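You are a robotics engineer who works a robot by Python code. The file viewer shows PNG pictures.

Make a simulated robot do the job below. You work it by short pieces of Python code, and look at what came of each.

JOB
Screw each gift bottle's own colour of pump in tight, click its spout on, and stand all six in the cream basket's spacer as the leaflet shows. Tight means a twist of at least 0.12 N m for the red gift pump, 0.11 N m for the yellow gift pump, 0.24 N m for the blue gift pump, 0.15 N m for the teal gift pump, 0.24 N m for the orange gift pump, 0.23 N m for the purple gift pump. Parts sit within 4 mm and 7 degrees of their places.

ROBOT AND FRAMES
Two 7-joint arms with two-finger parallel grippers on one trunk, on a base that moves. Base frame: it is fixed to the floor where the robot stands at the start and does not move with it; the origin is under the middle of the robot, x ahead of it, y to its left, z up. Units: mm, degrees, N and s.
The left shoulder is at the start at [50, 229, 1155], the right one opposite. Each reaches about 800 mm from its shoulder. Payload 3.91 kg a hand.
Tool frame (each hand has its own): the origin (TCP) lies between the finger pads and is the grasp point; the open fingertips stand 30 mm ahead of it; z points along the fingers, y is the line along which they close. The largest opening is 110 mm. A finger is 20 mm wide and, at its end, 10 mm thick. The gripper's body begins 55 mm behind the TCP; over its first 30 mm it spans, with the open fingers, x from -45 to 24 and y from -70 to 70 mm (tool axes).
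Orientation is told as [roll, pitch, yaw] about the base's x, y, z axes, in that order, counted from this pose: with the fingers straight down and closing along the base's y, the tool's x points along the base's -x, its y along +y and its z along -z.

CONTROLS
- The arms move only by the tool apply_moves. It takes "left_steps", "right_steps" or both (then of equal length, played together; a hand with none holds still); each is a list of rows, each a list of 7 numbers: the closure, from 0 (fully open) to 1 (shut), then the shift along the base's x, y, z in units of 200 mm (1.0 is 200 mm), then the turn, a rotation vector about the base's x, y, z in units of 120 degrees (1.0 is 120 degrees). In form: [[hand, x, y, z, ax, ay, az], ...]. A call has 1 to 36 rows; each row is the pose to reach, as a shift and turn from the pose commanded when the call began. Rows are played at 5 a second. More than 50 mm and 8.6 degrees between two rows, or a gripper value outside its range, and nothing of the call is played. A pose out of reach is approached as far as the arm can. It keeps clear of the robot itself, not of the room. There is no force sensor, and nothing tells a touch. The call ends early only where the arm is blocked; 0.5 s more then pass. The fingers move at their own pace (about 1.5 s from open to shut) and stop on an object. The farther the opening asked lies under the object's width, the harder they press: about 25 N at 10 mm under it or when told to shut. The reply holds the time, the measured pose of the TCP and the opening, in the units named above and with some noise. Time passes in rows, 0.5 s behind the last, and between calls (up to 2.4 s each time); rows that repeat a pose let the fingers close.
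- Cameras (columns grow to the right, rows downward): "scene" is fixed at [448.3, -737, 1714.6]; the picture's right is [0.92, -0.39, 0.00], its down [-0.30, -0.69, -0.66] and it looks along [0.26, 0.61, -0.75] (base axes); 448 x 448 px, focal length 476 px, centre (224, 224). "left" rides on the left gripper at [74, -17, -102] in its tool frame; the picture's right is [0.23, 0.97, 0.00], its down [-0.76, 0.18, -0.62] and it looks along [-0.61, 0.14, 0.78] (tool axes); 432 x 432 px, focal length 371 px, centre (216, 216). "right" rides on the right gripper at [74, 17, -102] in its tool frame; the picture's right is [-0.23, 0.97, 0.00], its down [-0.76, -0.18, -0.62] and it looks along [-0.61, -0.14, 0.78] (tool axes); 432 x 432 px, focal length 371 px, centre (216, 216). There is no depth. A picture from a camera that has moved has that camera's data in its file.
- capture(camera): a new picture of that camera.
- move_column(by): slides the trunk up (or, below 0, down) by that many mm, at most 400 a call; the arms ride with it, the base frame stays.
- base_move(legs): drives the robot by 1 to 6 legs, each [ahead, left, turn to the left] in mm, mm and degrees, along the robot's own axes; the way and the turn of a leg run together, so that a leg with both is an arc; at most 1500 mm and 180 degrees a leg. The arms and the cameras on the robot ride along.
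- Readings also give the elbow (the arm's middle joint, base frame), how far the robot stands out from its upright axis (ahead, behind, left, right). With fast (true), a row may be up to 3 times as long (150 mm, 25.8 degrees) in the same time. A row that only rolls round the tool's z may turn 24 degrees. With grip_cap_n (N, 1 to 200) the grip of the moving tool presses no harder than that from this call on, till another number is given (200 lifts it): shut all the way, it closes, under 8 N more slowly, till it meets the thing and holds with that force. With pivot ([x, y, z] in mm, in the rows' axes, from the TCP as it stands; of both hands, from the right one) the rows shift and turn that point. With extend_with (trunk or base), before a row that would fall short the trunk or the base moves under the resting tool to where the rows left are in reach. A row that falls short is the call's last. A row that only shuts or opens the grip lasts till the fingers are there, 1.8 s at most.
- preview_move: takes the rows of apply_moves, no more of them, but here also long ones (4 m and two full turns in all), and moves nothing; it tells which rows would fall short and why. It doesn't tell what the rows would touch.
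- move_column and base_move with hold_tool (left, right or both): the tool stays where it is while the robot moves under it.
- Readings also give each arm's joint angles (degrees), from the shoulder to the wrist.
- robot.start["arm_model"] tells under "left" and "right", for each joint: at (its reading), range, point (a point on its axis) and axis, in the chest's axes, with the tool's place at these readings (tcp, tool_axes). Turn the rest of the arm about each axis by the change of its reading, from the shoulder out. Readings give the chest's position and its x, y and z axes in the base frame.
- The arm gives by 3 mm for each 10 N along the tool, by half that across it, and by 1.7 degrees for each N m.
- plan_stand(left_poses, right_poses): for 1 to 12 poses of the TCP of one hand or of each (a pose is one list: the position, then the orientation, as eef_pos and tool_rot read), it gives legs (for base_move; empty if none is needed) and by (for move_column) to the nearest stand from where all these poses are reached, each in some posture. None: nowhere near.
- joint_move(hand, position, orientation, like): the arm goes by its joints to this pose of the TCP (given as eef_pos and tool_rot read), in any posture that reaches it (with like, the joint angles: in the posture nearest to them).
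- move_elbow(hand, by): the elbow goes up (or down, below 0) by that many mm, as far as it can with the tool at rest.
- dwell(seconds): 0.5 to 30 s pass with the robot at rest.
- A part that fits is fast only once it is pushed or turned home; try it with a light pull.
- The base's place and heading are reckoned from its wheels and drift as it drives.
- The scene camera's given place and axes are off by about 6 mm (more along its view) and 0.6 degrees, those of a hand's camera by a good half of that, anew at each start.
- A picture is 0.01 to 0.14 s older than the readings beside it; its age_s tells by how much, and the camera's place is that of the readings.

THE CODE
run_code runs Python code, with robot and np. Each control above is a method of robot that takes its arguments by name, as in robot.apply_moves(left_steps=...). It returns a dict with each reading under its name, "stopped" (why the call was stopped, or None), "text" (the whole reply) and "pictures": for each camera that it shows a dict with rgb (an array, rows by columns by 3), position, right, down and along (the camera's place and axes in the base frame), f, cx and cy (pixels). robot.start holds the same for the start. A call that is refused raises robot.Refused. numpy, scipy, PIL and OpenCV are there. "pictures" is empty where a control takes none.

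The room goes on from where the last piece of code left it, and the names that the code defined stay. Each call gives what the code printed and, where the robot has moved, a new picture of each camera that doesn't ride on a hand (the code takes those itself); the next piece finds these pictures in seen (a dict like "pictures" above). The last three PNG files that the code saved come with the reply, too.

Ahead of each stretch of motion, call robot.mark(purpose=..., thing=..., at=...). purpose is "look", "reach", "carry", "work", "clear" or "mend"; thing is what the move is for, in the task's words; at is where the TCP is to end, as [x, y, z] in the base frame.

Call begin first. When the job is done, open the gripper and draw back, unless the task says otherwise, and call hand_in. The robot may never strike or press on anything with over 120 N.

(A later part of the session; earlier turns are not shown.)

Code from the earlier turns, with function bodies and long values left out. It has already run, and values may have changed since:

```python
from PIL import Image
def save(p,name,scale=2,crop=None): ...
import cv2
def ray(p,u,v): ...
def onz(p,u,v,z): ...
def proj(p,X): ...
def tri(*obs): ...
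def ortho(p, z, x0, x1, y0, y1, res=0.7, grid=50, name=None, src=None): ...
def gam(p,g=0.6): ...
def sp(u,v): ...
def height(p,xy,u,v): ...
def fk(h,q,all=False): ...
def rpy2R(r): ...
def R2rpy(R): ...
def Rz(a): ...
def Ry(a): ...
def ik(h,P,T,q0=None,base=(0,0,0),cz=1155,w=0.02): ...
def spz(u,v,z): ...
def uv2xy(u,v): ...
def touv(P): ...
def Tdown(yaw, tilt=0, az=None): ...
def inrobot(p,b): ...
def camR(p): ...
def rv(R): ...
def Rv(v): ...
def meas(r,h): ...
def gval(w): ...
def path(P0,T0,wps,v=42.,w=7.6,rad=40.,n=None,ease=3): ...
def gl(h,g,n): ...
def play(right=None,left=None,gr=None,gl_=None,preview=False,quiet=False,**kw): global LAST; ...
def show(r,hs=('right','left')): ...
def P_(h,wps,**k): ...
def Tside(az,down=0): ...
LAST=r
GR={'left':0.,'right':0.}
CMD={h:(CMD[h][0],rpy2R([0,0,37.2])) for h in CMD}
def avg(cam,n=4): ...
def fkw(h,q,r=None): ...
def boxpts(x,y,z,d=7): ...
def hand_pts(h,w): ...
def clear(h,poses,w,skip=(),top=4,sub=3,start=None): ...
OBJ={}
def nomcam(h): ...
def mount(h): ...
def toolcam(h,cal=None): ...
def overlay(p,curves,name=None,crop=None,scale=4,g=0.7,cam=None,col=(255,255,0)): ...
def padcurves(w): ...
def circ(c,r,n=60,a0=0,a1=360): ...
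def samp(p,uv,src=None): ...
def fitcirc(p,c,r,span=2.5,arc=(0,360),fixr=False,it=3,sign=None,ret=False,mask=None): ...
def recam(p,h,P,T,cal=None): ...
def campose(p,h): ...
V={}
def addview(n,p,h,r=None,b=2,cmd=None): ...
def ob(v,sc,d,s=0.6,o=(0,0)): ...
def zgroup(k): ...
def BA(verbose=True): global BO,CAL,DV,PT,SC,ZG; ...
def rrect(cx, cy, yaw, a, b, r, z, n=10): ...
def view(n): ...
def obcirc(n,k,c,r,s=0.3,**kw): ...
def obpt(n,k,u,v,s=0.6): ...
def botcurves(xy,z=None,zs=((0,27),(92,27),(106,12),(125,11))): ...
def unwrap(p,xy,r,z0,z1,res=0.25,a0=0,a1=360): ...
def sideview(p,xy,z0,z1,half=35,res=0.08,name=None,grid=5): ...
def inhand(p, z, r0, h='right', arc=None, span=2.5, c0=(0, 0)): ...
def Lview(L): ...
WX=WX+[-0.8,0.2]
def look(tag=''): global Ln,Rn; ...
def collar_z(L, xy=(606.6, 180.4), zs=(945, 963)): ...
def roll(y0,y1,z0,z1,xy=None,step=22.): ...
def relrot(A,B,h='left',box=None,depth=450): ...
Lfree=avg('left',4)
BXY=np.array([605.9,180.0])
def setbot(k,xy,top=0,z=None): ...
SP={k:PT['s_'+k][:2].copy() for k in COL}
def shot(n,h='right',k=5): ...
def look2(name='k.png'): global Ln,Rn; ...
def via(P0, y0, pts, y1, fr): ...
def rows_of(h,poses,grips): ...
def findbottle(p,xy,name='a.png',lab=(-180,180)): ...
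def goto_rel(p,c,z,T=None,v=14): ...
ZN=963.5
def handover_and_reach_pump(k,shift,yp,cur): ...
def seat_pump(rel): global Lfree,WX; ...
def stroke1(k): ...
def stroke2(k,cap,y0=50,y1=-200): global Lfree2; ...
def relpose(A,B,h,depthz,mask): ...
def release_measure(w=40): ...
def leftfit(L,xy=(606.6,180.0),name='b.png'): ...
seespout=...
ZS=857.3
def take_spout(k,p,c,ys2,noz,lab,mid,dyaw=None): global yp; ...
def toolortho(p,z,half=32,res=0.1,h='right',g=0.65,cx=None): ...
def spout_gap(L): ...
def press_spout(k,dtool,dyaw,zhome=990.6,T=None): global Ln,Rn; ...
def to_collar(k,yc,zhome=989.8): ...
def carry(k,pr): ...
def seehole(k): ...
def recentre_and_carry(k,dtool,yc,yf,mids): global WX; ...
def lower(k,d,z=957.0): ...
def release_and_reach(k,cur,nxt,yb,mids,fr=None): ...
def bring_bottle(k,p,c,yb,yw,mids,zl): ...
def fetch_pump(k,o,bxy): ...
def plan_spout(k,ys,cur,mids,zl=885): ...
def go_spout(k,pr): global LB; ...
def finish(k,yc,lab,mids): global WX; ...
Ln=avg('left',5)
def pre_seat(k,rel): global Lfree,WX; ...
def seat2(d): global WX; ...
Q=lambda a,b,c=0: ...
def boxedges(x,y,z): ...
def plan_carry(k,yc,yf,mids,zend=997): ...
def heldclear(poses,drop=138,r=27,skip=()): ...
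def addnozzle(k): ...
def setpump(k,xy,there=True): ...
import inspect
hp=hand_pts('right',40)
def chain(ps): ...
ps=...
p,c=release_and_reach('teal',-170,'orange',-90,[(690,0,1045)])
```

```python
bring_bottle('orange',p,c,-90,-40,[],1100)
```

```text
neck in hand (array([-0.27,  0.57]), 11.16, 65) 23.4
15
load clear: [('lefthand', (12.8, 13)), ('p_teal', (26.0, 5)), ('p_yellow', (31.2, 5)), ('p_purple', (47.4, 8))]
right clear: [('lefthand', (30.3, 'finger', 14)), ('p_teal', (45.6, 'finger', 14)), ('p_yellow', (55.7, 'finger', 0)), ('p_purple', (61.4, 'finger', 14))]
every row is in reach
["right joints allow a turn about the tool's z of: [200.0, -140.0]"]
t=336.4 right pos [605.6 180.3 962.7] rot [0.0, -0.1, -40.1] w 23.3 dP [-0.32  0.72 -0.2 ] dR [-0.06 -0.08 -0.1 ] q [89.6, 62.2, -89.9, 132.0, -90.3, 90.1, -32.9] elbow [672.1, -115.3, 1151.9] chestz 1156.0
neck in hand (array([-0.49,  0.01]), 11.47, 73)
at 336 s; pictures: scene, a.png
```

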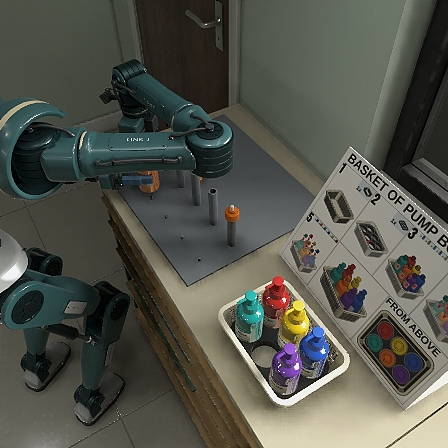

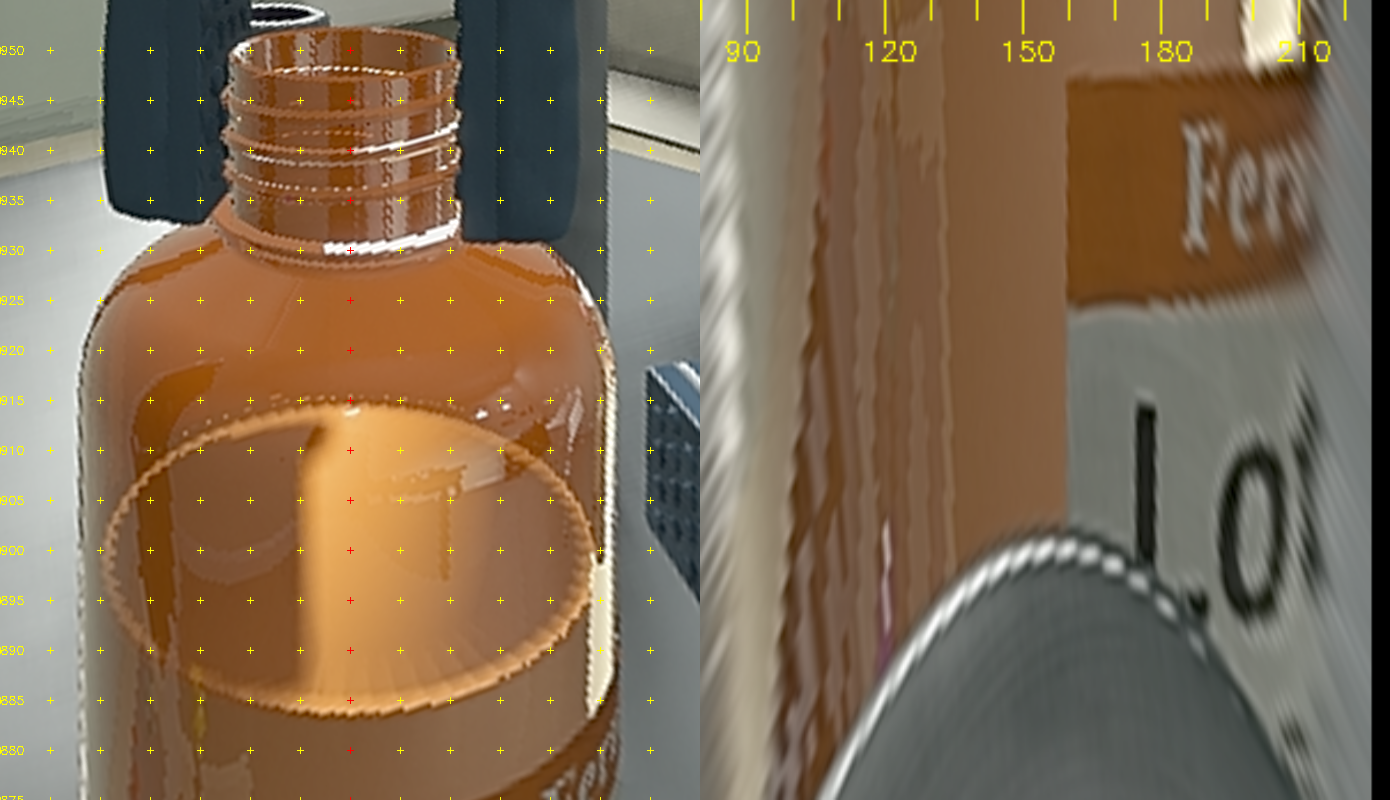

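```python
L=avg('left',5)
a=sideview(Lview(L),BXY,925,957,20,0.05); b=sideview(Lview(Lfree),BXY,925,957,20,0.05)
Image.fromarray(np.hstack([a,b])).save('a.png')
for n in V:
    if n.startswith('Rw_') or n.startswith('Rg_'):
        print(n, np.round(view(n)['P'],2), inhand(view(n),ZN-947.5,11.3,span=2))
```

```text
Rg_red [627.22  16.72 962.81] (array([ 1.59, -0.02]), 11.46, 81)
Rw_red [606.04 179.15 962.85] (array([ 1.24, -0.01]), 11.41, 76)
Rg_yellow [751.98 227.25 962.86] (array([-0.42,  0.28]), 11.57, 85)
Rw_yellow [605.8  180.1  962.98] (array([-0.56,  0.11]), 11.55, 85)
Rg_teal [772.47  80.72 963.53] (array([0.53, 0.16]), 11.24, 72)
Rw_teal [605.79 180.33 962.87] (array([ 0.69, -0.26]), 11.09, 74)
Rg_orange [745.01 313.17 962.5 ] (array([-0.27,  0.57]), 11.16, 65)
Rw_orange [605.29 179.79 962.6 ] (array([-0.49,  0.01]), 11.47, 73)
at 336 s; pictures: a.png
```

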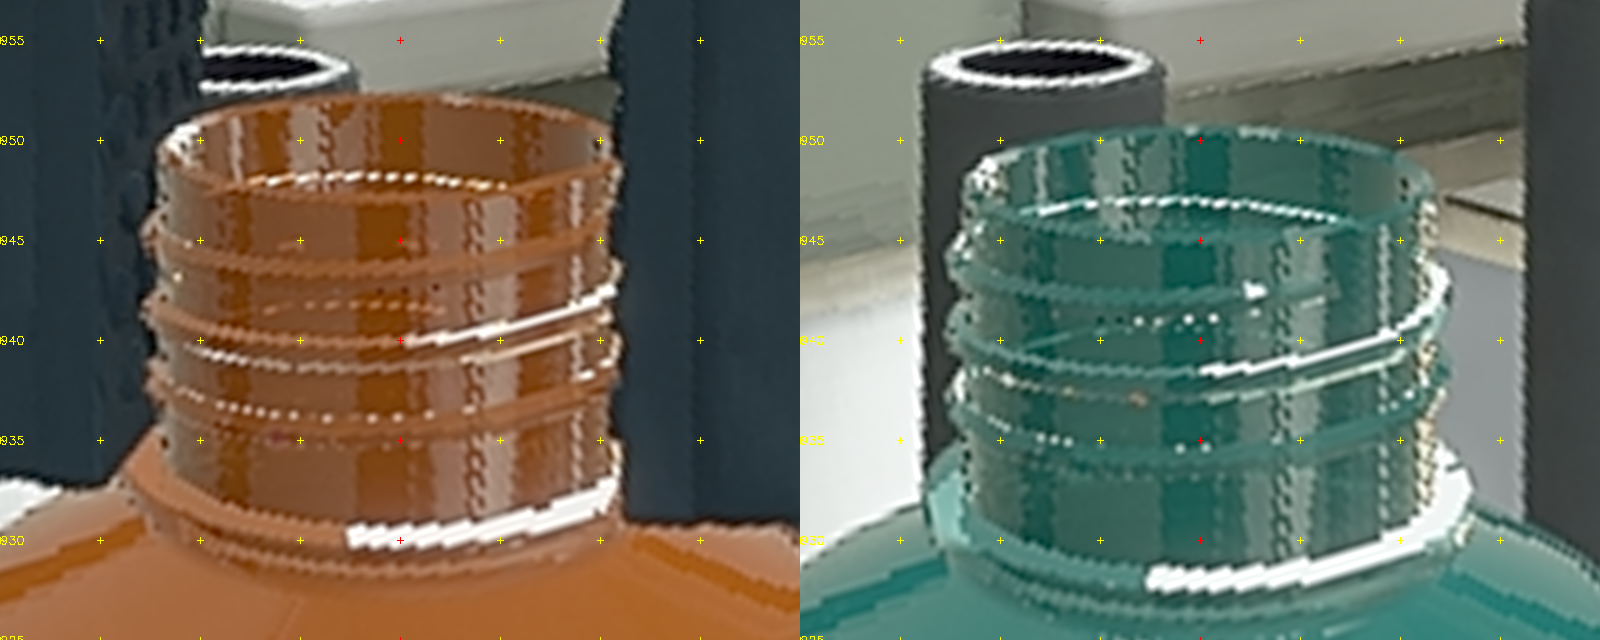

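```python
o=handover_and_reach_pump('orange',(-0.1,-0.2,-1.9),25,-40)
```

```text
right clear: [('p_red', (30.6, 'finger', 12)), ('p_blue', (42.3, 'finger', 5)), ('p_purple', (46.6, 'finger', 3)), ('p_teal', (46.6, 'finger', 0))]
["left joints allow a turn about the tool's z of: [130.0, -110.0]", "right joints allow a turn about the tool's z of: [330.0, -10.0]"]
t=341.1 right pos [729.8 -88.2 954.5] rot [0.0, 0.0, 24.9] w 46.4 dP [-0.62 -0.72  1.5 ] dR [ 0.   0.  -0.1] q [89.2, 108.2, -91.2, 116.1, -90.5, 88.1, -159.8] elbow [506.6, -287.9, 1155.7] chestz 1153.8
t=341.1 left pos [596.5 184.  895.6] rot [-35.9, 89.6, 122.1] w 53.5 dP [-1.03  0.75  0.6 ] dR [ 0.34  0.21 -0.  ] q [40.5, 7.6, -95.3, 100.6, -51.3, -37.0, -88.9] elbow [256.0, 502.1, 917.5] chestz 1153.8
collar in hand (array([2.27, 0.4 ]), 15.32, 68) (array([ 1.88, -0.15]), 3.32, 84)
at 341 s; pictures: scene, r.png
```

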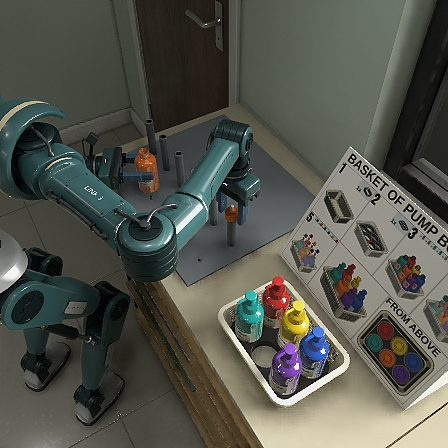

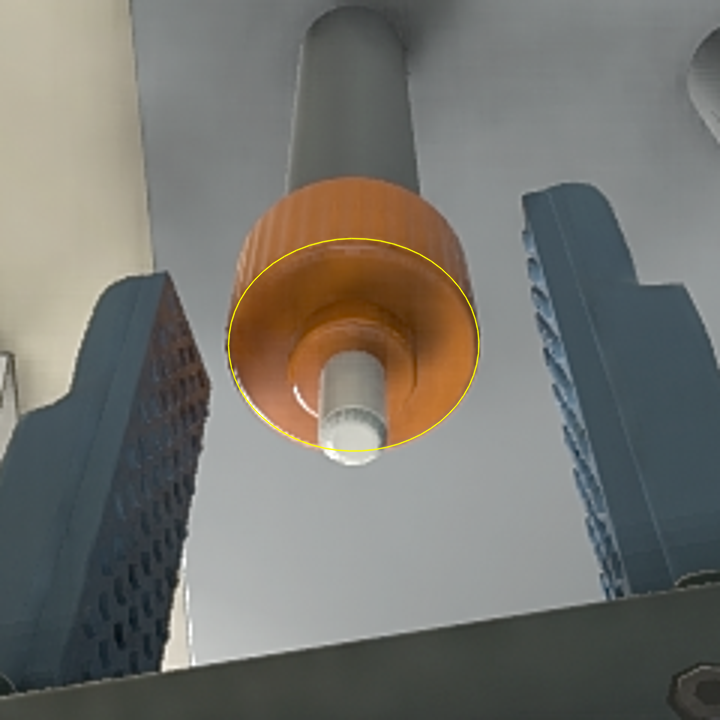

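```python
for n in V:
    if n.startswith('Rp_') or n.startswith('Rn_') or n.startswith('Rq_'):
        print(n, np.round(view(n)['P'],2), inhand(view(n),13.5,15.6,arc=(-70,250)))
print(CMD['right'][0])
```

```text
Rp_blue [700.18  69.46 952.31] (array([0.93, 0.24]), 15.43, 72)
Rn_blue [ 606.84  179.2  1087.67] (array([0.94, 0.34]), 15.54, 60)
Rp_red [715.85  -7.94 953.15] (array([ 2.75, -0.52]), 15.54, 66)
Rn_red [ 605.67  180.57 1087.09] (array([1.23, 0.51]), 15.41, 64)
Rq_red [604.59 180.28 981.57] (array([0.99, 0.51]), 15.26, 73)
Rp_yellow [658.2  304.71 953.12] (array([-0.1 ,  0.75]), 15.21, 76)
Rn_yellow [ 606.61  179.46 1088.85] (array([0.93, 0.56]), 15.48, 69)
Rq_yellow [603.85 180.5  981.49] (array([0.99, 0.58]), 15.45, 69)
Rp_teal [672.25 226.22 953.2 ] (array([-0.13,  1.57]), 15.25, 72)
Rn_teal [ 604.55  179.98 1087.1 ] (array([0.5 , 0.41]), 15.4, 59)
Rq_teal [605.58 181.09 981.31] (array([0.56, 0.45]), 15.45, 60)
Rp_orange [729.66 -88.16 954.  ] (array([2.27, 0.4 ]), 15.32, 68)
[730.42 -87.48 953.  ]
at 341 s; pictures: none, as the robot has not moved
```

```python
src=inspect.getsource(fetch_pump).replace('def fetch_pump(k,o,bxy)','def fetch_pump2(k,o,bxy,dz)').replace('np.r_[d,0]*big','np.r_[d,dz]*big'); exec(src)
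rel=fetch_pump2('orange',(1.75,0.4),(605.7,180.2),0.8)
```

```text
right clear: [('p_red', (83.7, 'finger', 0)), ('p_blue', (122.6, 'finger', 7)), ('p_purple', (124.3, 'finger', 9)), ('p_teal', (129.4, 'finger', 12))]
["right joints allow a turn about the tool's z of: [340.0, 0.0]"]
t=345.5 right pos [ 606.8  181.1 1086.3] rot [0.4, -0.1, 96.0] w 30.9 dP [ 1.1  0.9 -1.7] dR [0.06 0.41 0.  ] q [97.5, 58.7, -72.9, 126.4, -72.1, 106.1, -168.0] elbow [677.7, -96.0, 1187.7] chestz 1157.0
collar in hand (array([1.4, 0.6]), 15.44, 60)
shoulder [-0.68 -0.24] 26.83 75 neck [-0.74 -0.81] 11.49 74
at 345 s; pictures: scene, r.png
```

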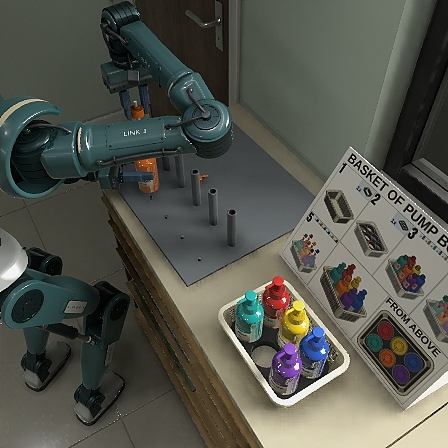

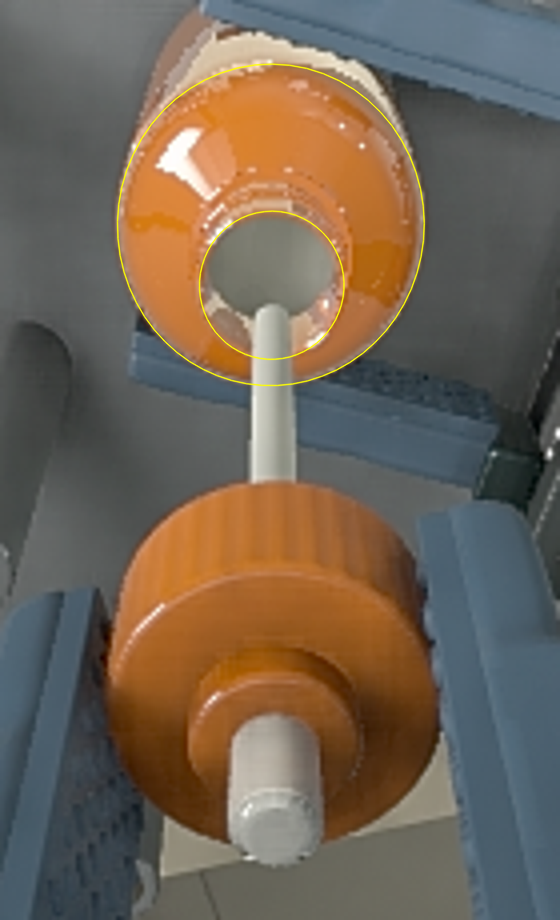

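```python
pre_seat('orange',(0.4*rel[0]+np.array([0.4,0]),))
```

```text
["right joints allow a turn about the tool's z of: [340.0, 0.0]"]
t=347.0 right pos [604.5 179.  979.9] rot [0.4, -0.1, 96.0] w 30.9 dP [-0.93 -1.1  -2.1 ] dR [0.06 0.41 0.  ] q [83.6, 62.0, -79.8, 131.9, -89.0, 95.2, -169.2] elbow [670.1, -111.5, 1143.1] chestz 1157.0
collar [0.97 0.52] bottle edges -27.9 25.8 bottle minus pump in tool y -1.57 WX [605.43 180.1 ]
at 347 s; pictures: scene, a.png
```

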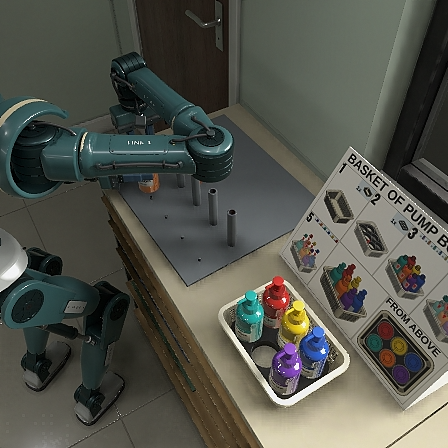

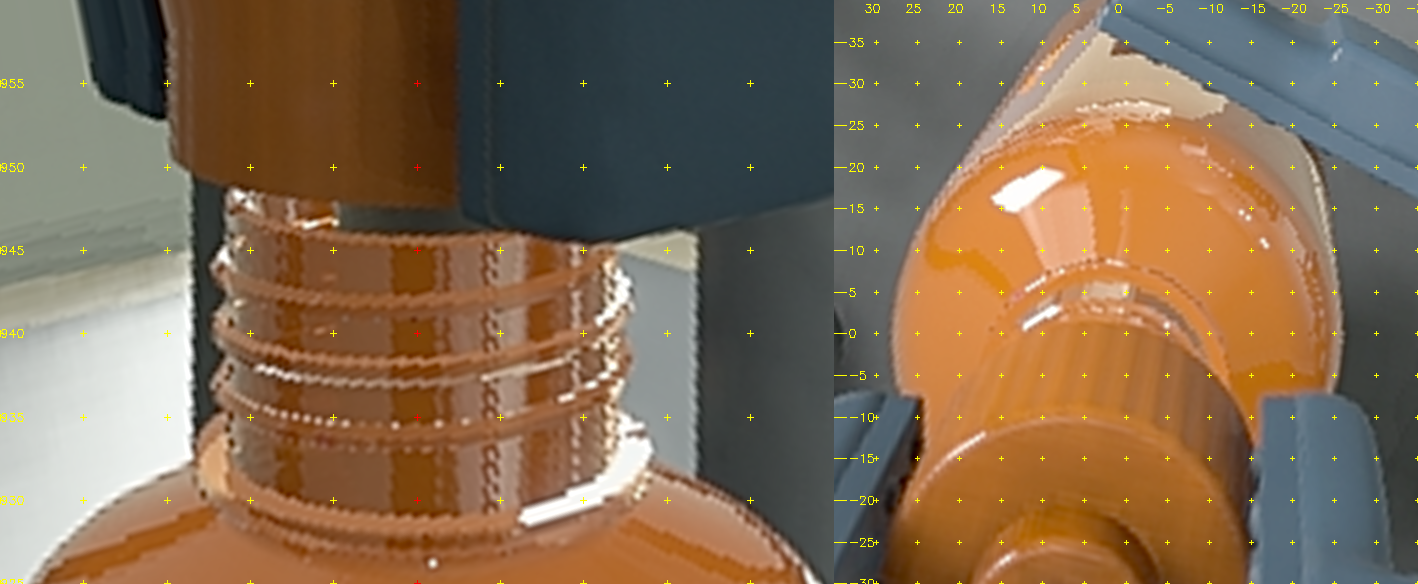

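```python
z=seat2((1.5,-0.35))
Image.fromarray(sideview(Lview(Ln),(606.6,180.4),920,965,25,0.06)).save('a.png')
```

```text
cam pose [605.92 181.33 968.98] [ 0.17  0.13 95.98] inhand (array([0.97, 0.47]), 15.09, 65) (array([1.91, 0.67]), 4.01, 78)
collar 957.2
at 348 s; pictures: scene, k.png, a.png
```

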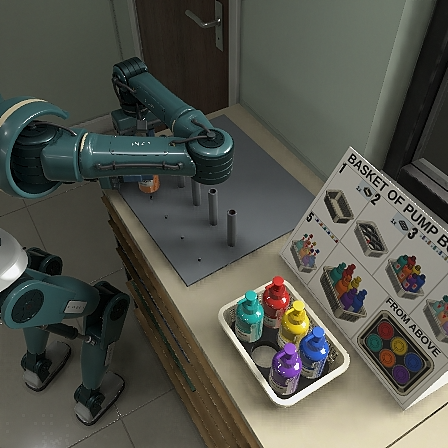

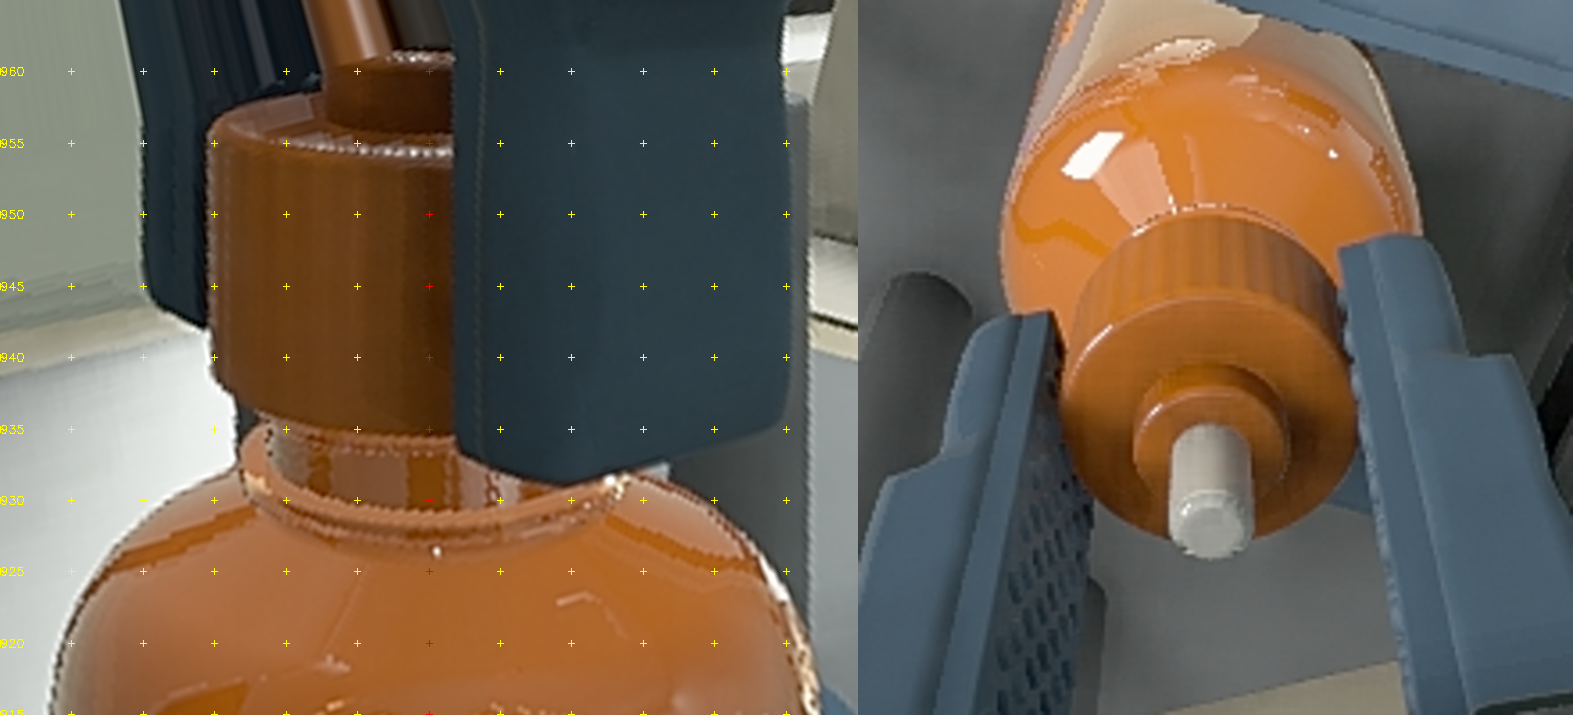

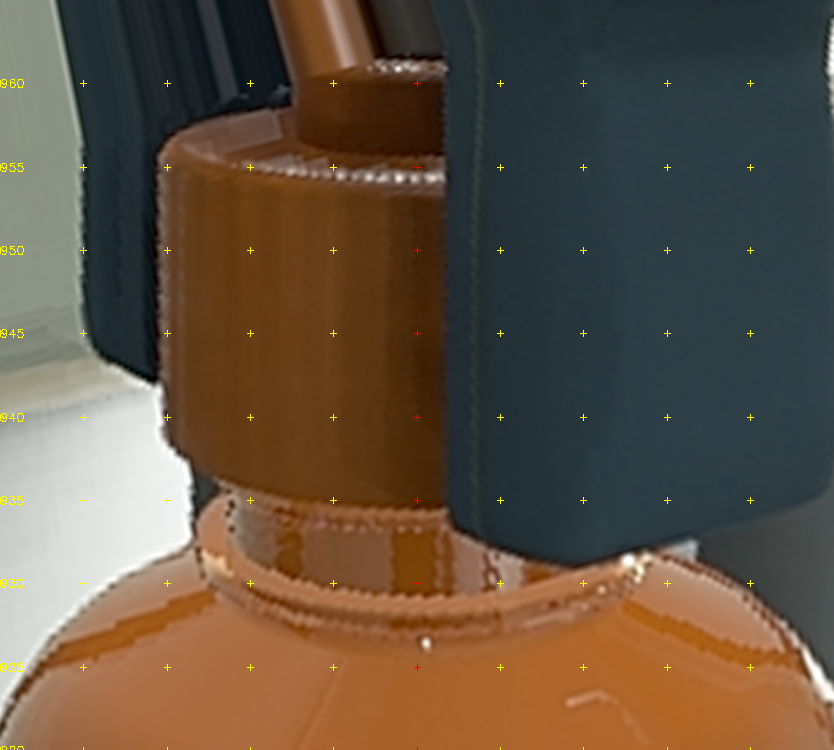

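```python
dz=stroke1('orange'); print(dz)
```

```text
stroke 1: collar 957.2 -> 953.85 left yaw (-0.068, 0.028, 66) right lag 0.2
3.3500000000000227
at 352 s; pictures: scene
```

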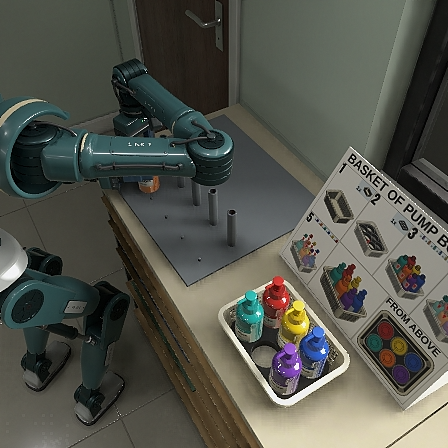

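```python
stroke2('orange',25,y0=75)
```

```text
["right joints allow a turn about the tool's z of: [40.0, -290.0]"]
t=359.9 right pos [606.9 178.7 962. ] rot [0.1, 0.1, 160.7] w 31.7 dP [-0.03 -1.05  1.33] dR [-0.13 -0.06  0.7 ] q [81.2, 62.0, -80.7, 131.7, -92.0, 94.1, 125.6] elbow [675.3, -114.8, 1132.4] chestz 1152.4
cam pose [606.19 179.7  962.  ] [  0.31   0.16 160.78] inhand (array([1.23, 1.93]), 17.14, 36) (array([-0.78,  1.25]), 3.92, 64)
stroke 2: collar 951.25 left yaw (camera) (-0.845, 0.066, 64) right lag 0.4 left reading -0.9
at 360 s; pictures: scene, k.png
```

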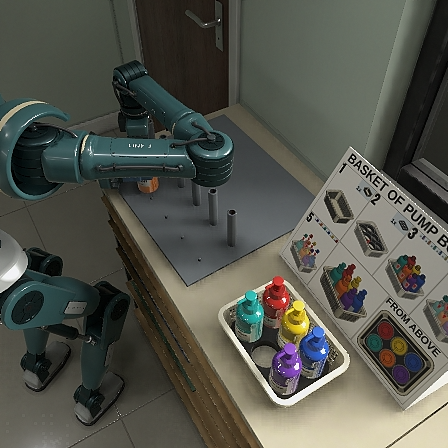

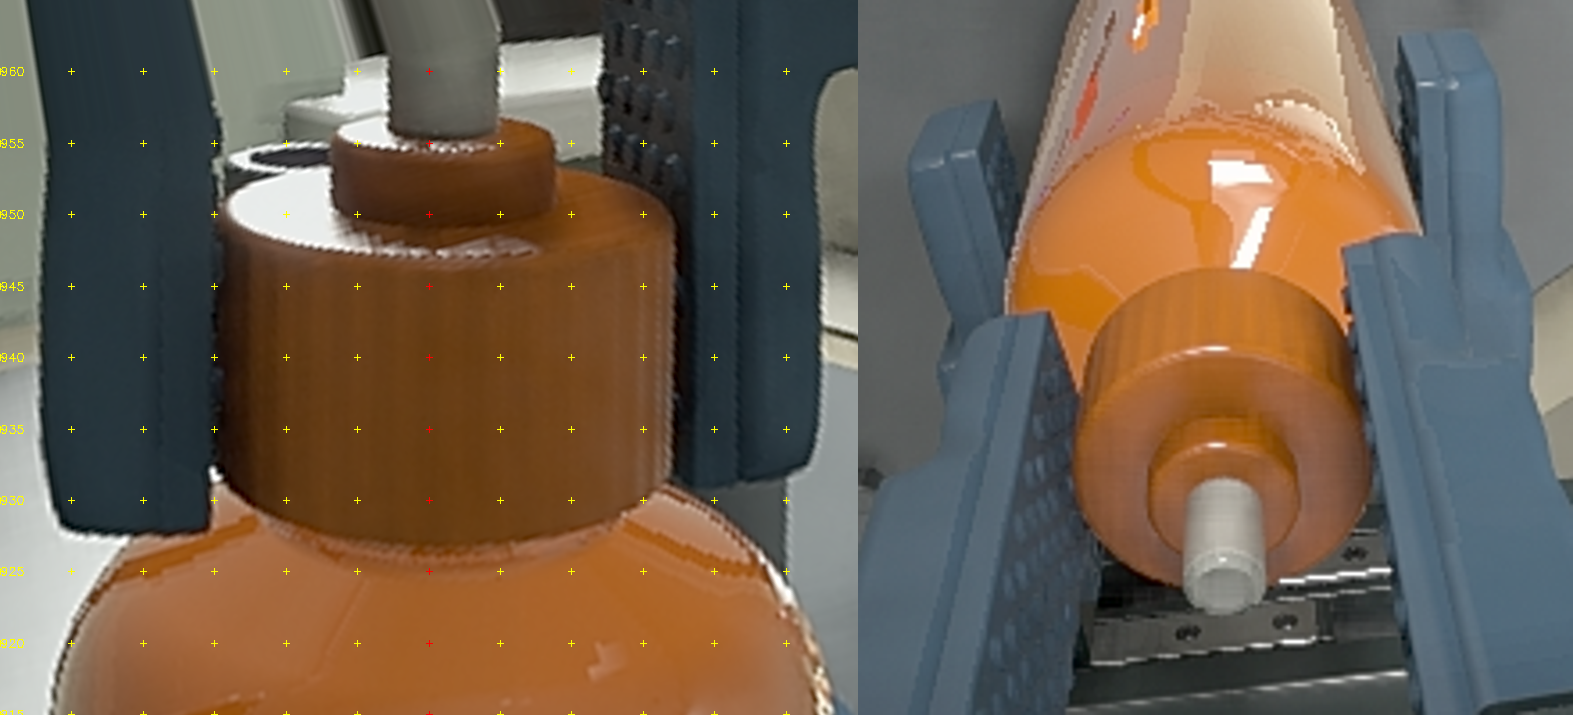

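```python
k='orange'; setbot(k,WX,1)
P0,T0=CMD['right']
TO=Tdown(8,15,188); ax=-TO[:,2]
def tcp_for(xy,T,z=858.5,zh=838.5):
    a=-T[:,2]; return np.r_[xy[:2],zh]+a*(z-zh)/a[2]
PG=tcp_for(SP[k],TO); print(PG)
wp=[(np.r_[WX,1008.],Tdown(-186)),(np.array([680,163,1015.]),Tdown(-100,6,188)),(PG+ax*135,Tdown(-2,14,188)),(PG+ax*85,TO),(PG+ax*38,TO)]
pr=path(P0,T0,wp,rad=40,ease=4,w=8.2); print(len(pr))
full=pr+[(PG,TO)]
clear('right',full[2:],36,skip=('s_'+k,'lefthand'),top=6)
clear('right',full[6:],36,skip=('s_'+k,),top=6)
r_=play(right=full[:36],preview=True)
for P,T in pr: print(P.round(0),np.degrees(np.arctan2(-T[1,0],-T[0,0])).round(0),np.degrees(np.arccos(-T[2,2])).round(1))
```

```text
[736.07 142.28 858.5 ]
30
right clear: [('table', (3.9, 'finger', 28)), ('b_orange', (12.9, 'finger', 3)), ('p_purple', (20.1, 'cam', 28)), ('p_blue', (21.0, 'body', 28)), ('p_teal', (31.3, 'body', 28)), ('p_red', (70.2, 'body', 28))]
right clear: [('table', (3.9, 'finger', 24)), ('b_orange', (14.1, 'finger', 0)), ('p_purple', (20.1, 'cam', 24)), ('p_blue', (21.0, 'body', 24)), ('p_teal', (31.3, 'body', 24)), ('p_red', (70.2, 'body', 24))]
every row is in reach
code129:13: RuntimeWarning: invalid value encountered in arccos
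  for P,T in pr: print(P.round(0),np.degrees(np.arctan2(-T[1,0],-T[0,0])).round(0),np.degrees(np.arccos(-T[2,2])).round(1))
[607. 180. 969.] 163.0 nan
[607. 180. 987.] 168.0 0.0
[ 609.  179. 1007.] 176.0 0.1
[ 615.  178. 1009.] -176.0 0.7
[ 622.  176. 1009.] -168.0 1.3
[ 629.  175. 1010.] -160.0 1.9
[ 635.  173. 1011.] -152.0 2.5
[ 642.  172. 1011.] -144.0 3.1
[ 649.  170. 1012.] -136.0 3.7
[ 656.  169. 1013.] -128.0 4.2
[ 663.  167. 1013.] -120.0 4.8
[ 669.  165. 1014.] -112.0 5.3
[ 676.  164. 1015.] -104.0 5.7
[ 683.  162. 1014.] -96.0 6.2
[ 691.  161. 1012.] -89.0 6.8
[ 698.  160. 1010.] -81.0 7.5
[ 705.  159. 1008.] -73.0 8.2
[ 713.  157. 1006.] -65.0 8.9
[ 720.  156. 1003.] -57.0 9.7
[ 728.  155. 1001.] -49.0 10.4
[735. 153. 999.] -41.0 11.1
[742. 152. 997.] -33.0 11.8
[750. 151. 995.] -25.0 12.4
[757. 150. 993.] -17.0 13.0
[765. 148. 991.] -9.0 13.6
[768. 147. 981.] -1.0 14.1
[760. 146. 948.] 6.0 14.8
[753. 145. 922.] 8.0 15.0
[748. 144. 904.] 8.0 15.0
[746. 144. 895.] 8.0 15.0
at 360 s; pictures: scene
```

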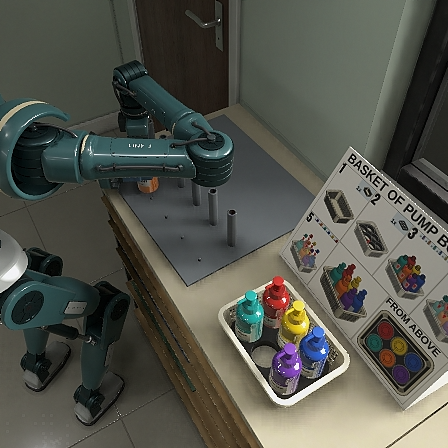

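```python
robot.mark(purpose='reach',thing='orange spout',at=PG.tolist())
r0=LAST; A,B,LB=release_measure()
sb=rv(meas(r0,'right')[1]@meas(LAST,'right')[1].T)[2]; sl=-rv(meas(r0,'left')[1]@meas(LAST,'left')[1].T)[2]
print('twist',sb/1.7,sl/1.7)
if min(sb,sl)>=0.48:
    r=play(right=pr); p,c=seespout('orange'); LB=avg('left',5); cc=leftfit(LB,xy=WX)
```

```text
spring-back: right reading 0.9 right camera reading 1.07 q7 1.1 | left reading -1.0 left camera reading -0.93 left picture (-0.943, 0.072, 75) collar 951.3
twist 0.5295142966896009 0.5879662553353198
["right joints allow a turn about the tool's z of: [290.0, -50.0]"]
t=367.0 right pos [745.3 143.7 894.2] rot [-0.1, 14.9, 7.9] w 40.0 dP [-0.51  0.05 -1.01] dR [-0.08 -0.11 -0.07] q [67.7, 62.4, -74.7, 94.5, -87.6, 93.6, -119.7] elbow [662.6, -119.9, 1101.7] chestz 1157.9
spout [730.73 140.91 843.2 ] 10.41 76 rel [-15.07  -2.56 -51.48]
collar edges -15.65 16.8 centre [606.64 179.26]
at 367 s; pictures: scene, a.png, b.png
```

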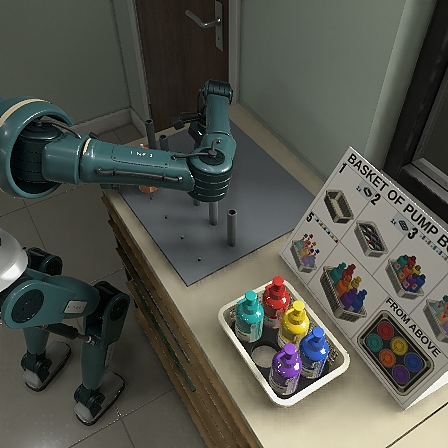

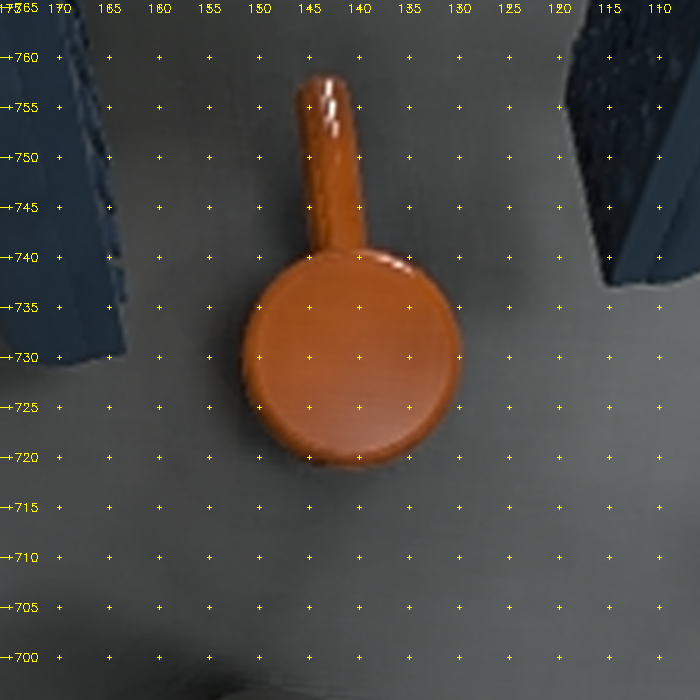

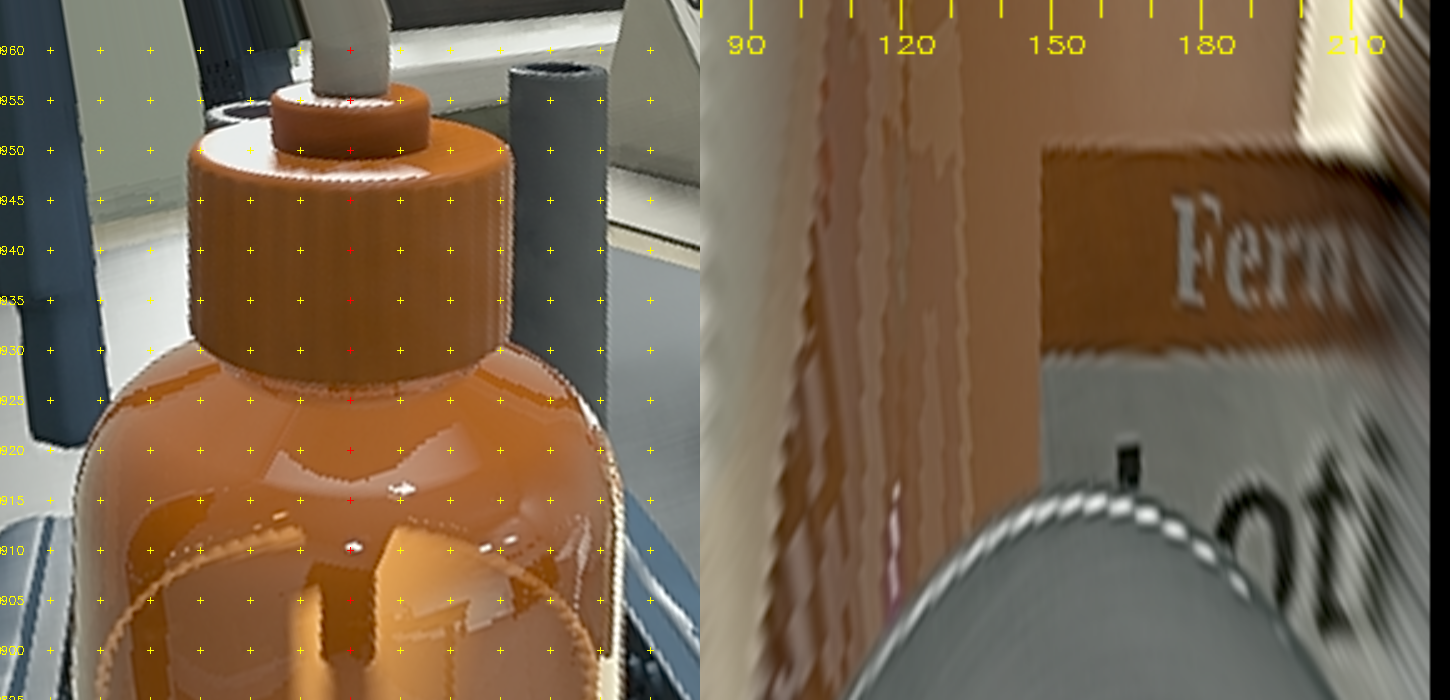

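```python
TO=Tdown(6.5,15,186.5); P0,T0=CMD['right']
PG=tcp_for(np.array([730.5,140.8])+(P0[:2]-p['P'][:2]),TO,z=858.8)
pr=path(P0,T0,[((P0+PG)/2,TO),(PG,TO)],v=12,rad=10); clear('right',pr,40,skip=('s_orange',))
r=play(right=pr); q=shot('Rs2_orange'); print(q['P'],PG)
a=ortho(q,843.2,700,765,108,173,0.1,5)
Image.fromarray(np.hstack([a,cv2.resize(gam(q,0.7)['rgb'],(len(a),len(a)),interpolation=cv2.INTER_CUBIC)])).save('a.png')
```

```text
right clear: [('table', (4.2, 'finger', 5)), ('p_blue', (20.0, 'body', 5)), ('p_purple', (20.4, 'cam', 5)), ('p_teal', (32.6, 'body', 5))]
["right joints allow a turn about the tool's z of: [290.0, -50.0]"]
t=368.4 right pos [735.9 141.1 861.4] rot [-0.1, 14.9, 6.5] w 40.2 dP [-0.02 -0.49  2.6 ] dR [-0.08 -0.11  0.03] q [63.8, 62.3, -76.0, 95.0, -89.7, 88.8, -118.4] elbow [658.7, -120.6, 1089.8] chestz 1157.9
[736.27 141.39 859.88] [735.92 141.59 858.8 ]
at 368 s; pictures: scene, a.png
```

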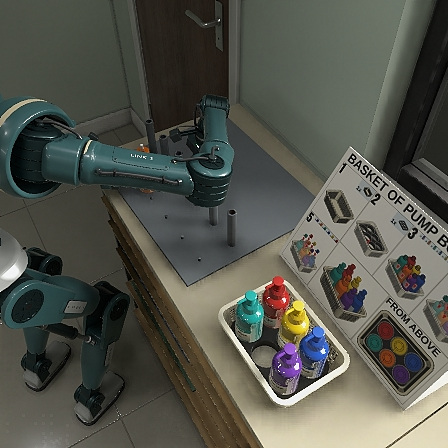

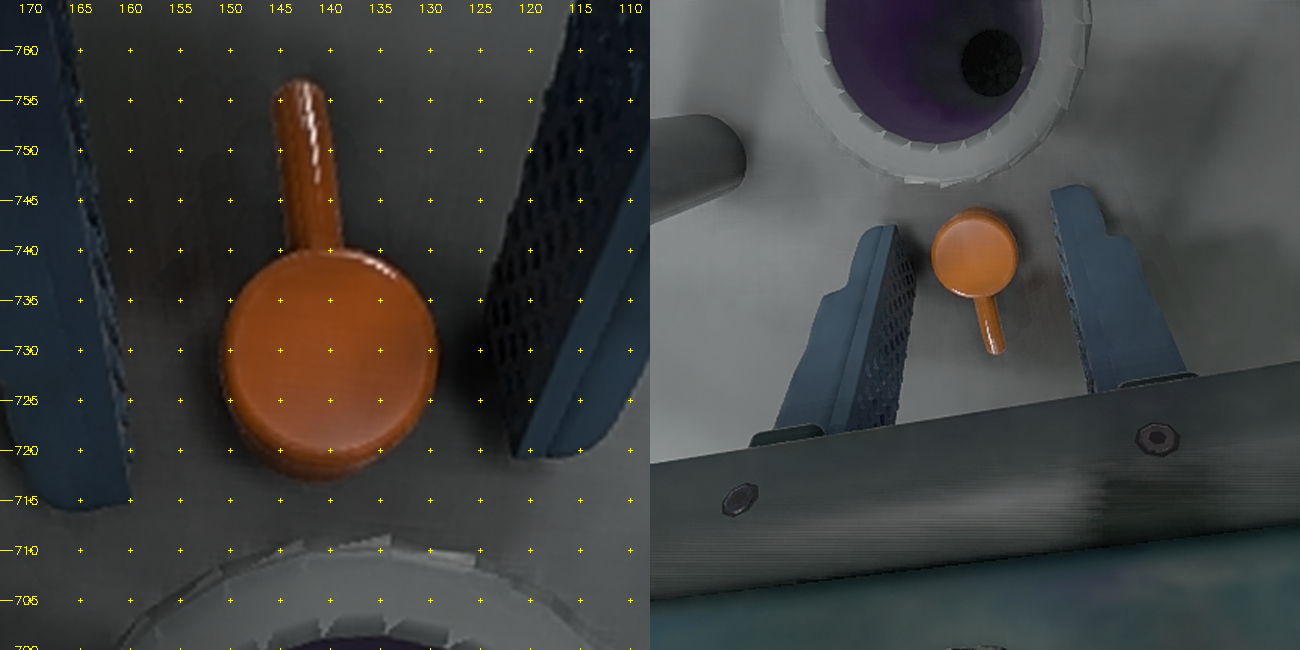

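```python
P0,T0=CMD['right']; Pn=P0+T0@np.array([0,-0.8,0]); ax=-T0[:,2]
DEL=210.3-6.0-360; TP=Rz(DEL)@T0
off=np.array([736.27,141.39])-np.array([729.5,140.1])-0.8*T0[:2,1]*1.0
off=off+0*off; print('tcp minus spout axis',off)
STEM=np.array([605.6,180.0]); tgt=STEM+Rz(DEL)[:2,:2]@off
robot.mark(purpose='carry',thing='orange spout',at=[*tgt,992])
r=play(right=[(Pn,T0)]*2,gr=[GR['right'],1.0],grip_cap_n=25); assert 17<r['right_grip_width']<22
q2=shot('Rs3_orange')
wp=[(Pn+ax*45,T0),(np.r_[(Pn+ax*60)[:2],990.],Rz(DEL*0.1)@T0),(np.array([690,160,1030.]),Rz(DEL*0.55)@T0),(np.r_[tgt+[12,-3],1032.],Rz(DEL*0.97)@T0),(np.r_[tgt,1007.],TP)]
pr=path(Pn,T0,wp,rad=36,ease=4,w=8.2); OBJ.pop('s_orange',None); print(len(pr)); clear('right',pr[1:],20,skip=('b_orange',),top=5)
r_=play(right=pr,preview=True); assert 'every row is in reach' in r_['text']
r=play(right=pr); q3=shot('Rs4_orange'); L=avg('left',4); print(q2['P'],q3['P'])
zs=q3['P'][2]-(q2['P'][2]-843.2)
a=ortho(q2,843.2,705,765,111,171,0.1,5); b=ortho(q3,zs,576,636,150,210,0.1,5); c_=ortho(q3,955.5,581,631,155,205,1/12,5); d_=sideview(Lview(L),STEM,945,985,20,1/15)
Image.fromarray(np.vstack([np.hstack([a[:600,:600],b[:600,:600]]),np.hstack([c_[:600,:600],d_[:600,:600]])])).save('a.png')
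```

```text
tcp minus spout axis [6.86 0.5 ]
["right joints allow a turn about the tool's z of: [290.0, -50.0]"]
t=369.3 right pos [736.6 141.  860. ] rot [0.0, 14.9, 6.5] w 18.9 dP [0.59 0.2  1.2 ] dR [ 0.01 -0.1  -0.  ] q [63.7, 62.5, -75.9, 95.2, -89.7, 88.7, -118.5] elbow [660.7, -122.7, 1091.9] chestz 1157.9
24
right clear: [('p_purple', (29.8, 'finger', 0)), ('p_blue', (38.7, 'body', 0)), ('table', (42.2, 'finger', 0)), ('p_teal', (52.5, 'body', 0)), ('lefthand', (71.6, 'finger', 22))]
every row is in reach
["right joints allow a turn about the tool's z of: [90.0, -250.0]"]
t=374.5 right pos [ 599.   176.8 1006.5] rot [0.1, 15.1, -149.1] w 18.9 dP [-0.55  0.07 -0.5 ] dR [-0.03 -0.14  0.07] q [83.0, 63.8, -73.1, 142.7, -98.4, 97.5, 83.2] elbow [670.2, -121.0, 1142.1] chestz 1155.6
[735.99 140.57 859.61] [ 599.32  177.25 1006.71]
at 375 s; pictures: scene, a.png
```

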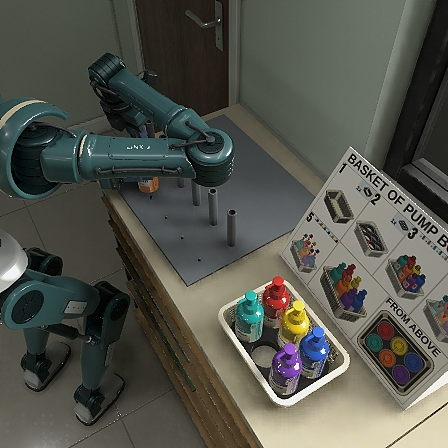

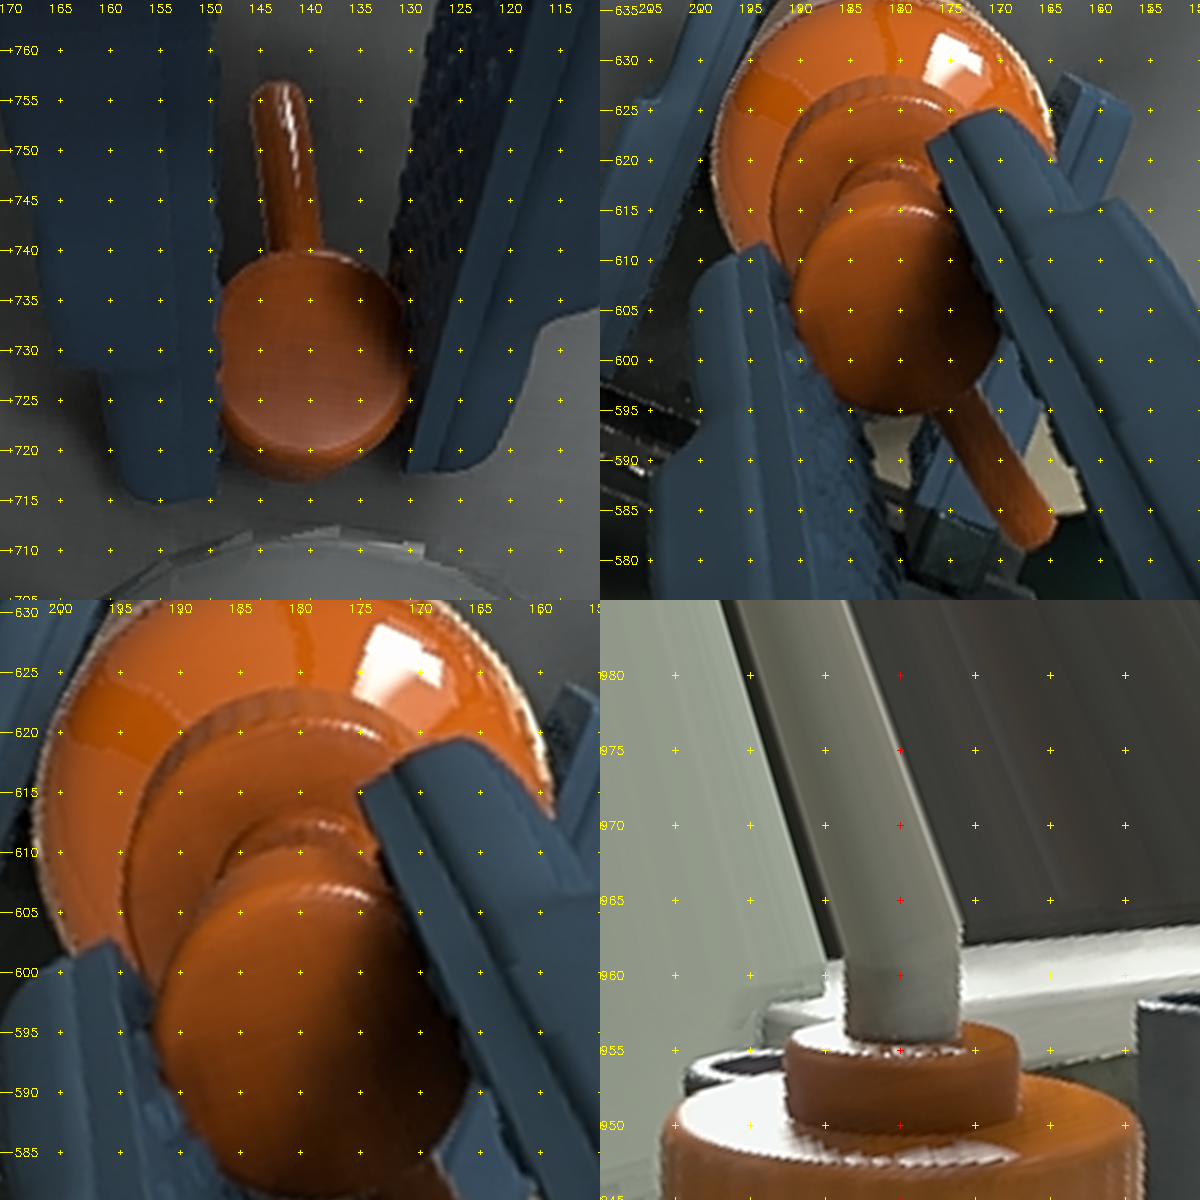

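```python
c1,r1,m1=fitcirc(q3,[605.1,180.4,zs],10.5,span=1.2,arc=(120,200),fixr=True); print(c1,r1,m1)
c1b,r1b,m1b=fitcirc(q3,[605.1,180.4,zs],10.5,span=1.2); print(c1b,r1b,m1b)
c2,r2,m2=fitcirc(q3,[605.3,179.7,950.5],15.7,span=1.2,arc=(30,110),fixr=True); print(c2,r2,m2)
overlay(q3,[circ([605.1,180.4,zs],10.5),circ([605.4,179.75,950.5],15.75),circ([605.4,179.75,955.3],7.8)],'a.png',(140,40,290,240),6,0.8)
for n in V:
    if n.startswith('Rs3_'): print(n,view(n)['P'].round(2))
print(np.abs(q2['rgb'].astype(float)-q3['rgb']).shape)
Image.fromarray(np.hstack([cv2.resize(gam(x,0.7)['rgb'][110:260,160:280],None,fx=5,fy=5,interpolation=cv2.INTER_CUBIC) for x in(q2,q3)])).save('b.png')
```

```text
[604.88 179.77 990.3 ] 10.5 78
[605.06 180.41 990.3 ] 10.600489373527127 68
[607.29 179.32 950.5 ] 15.7 88
Rs3_blue [932.09   7.46 858.07]
Rs3_red [899.93 275.47 857.23]
Rs3_yellow [891.72 -63.9  857.39]
Rs3_teal [863.43 352.07 857.69]
Rs3_orange [735.99 140.57 859.61]
(432, 432, 3)
at 375 s; pictures: a.png, b.png
```

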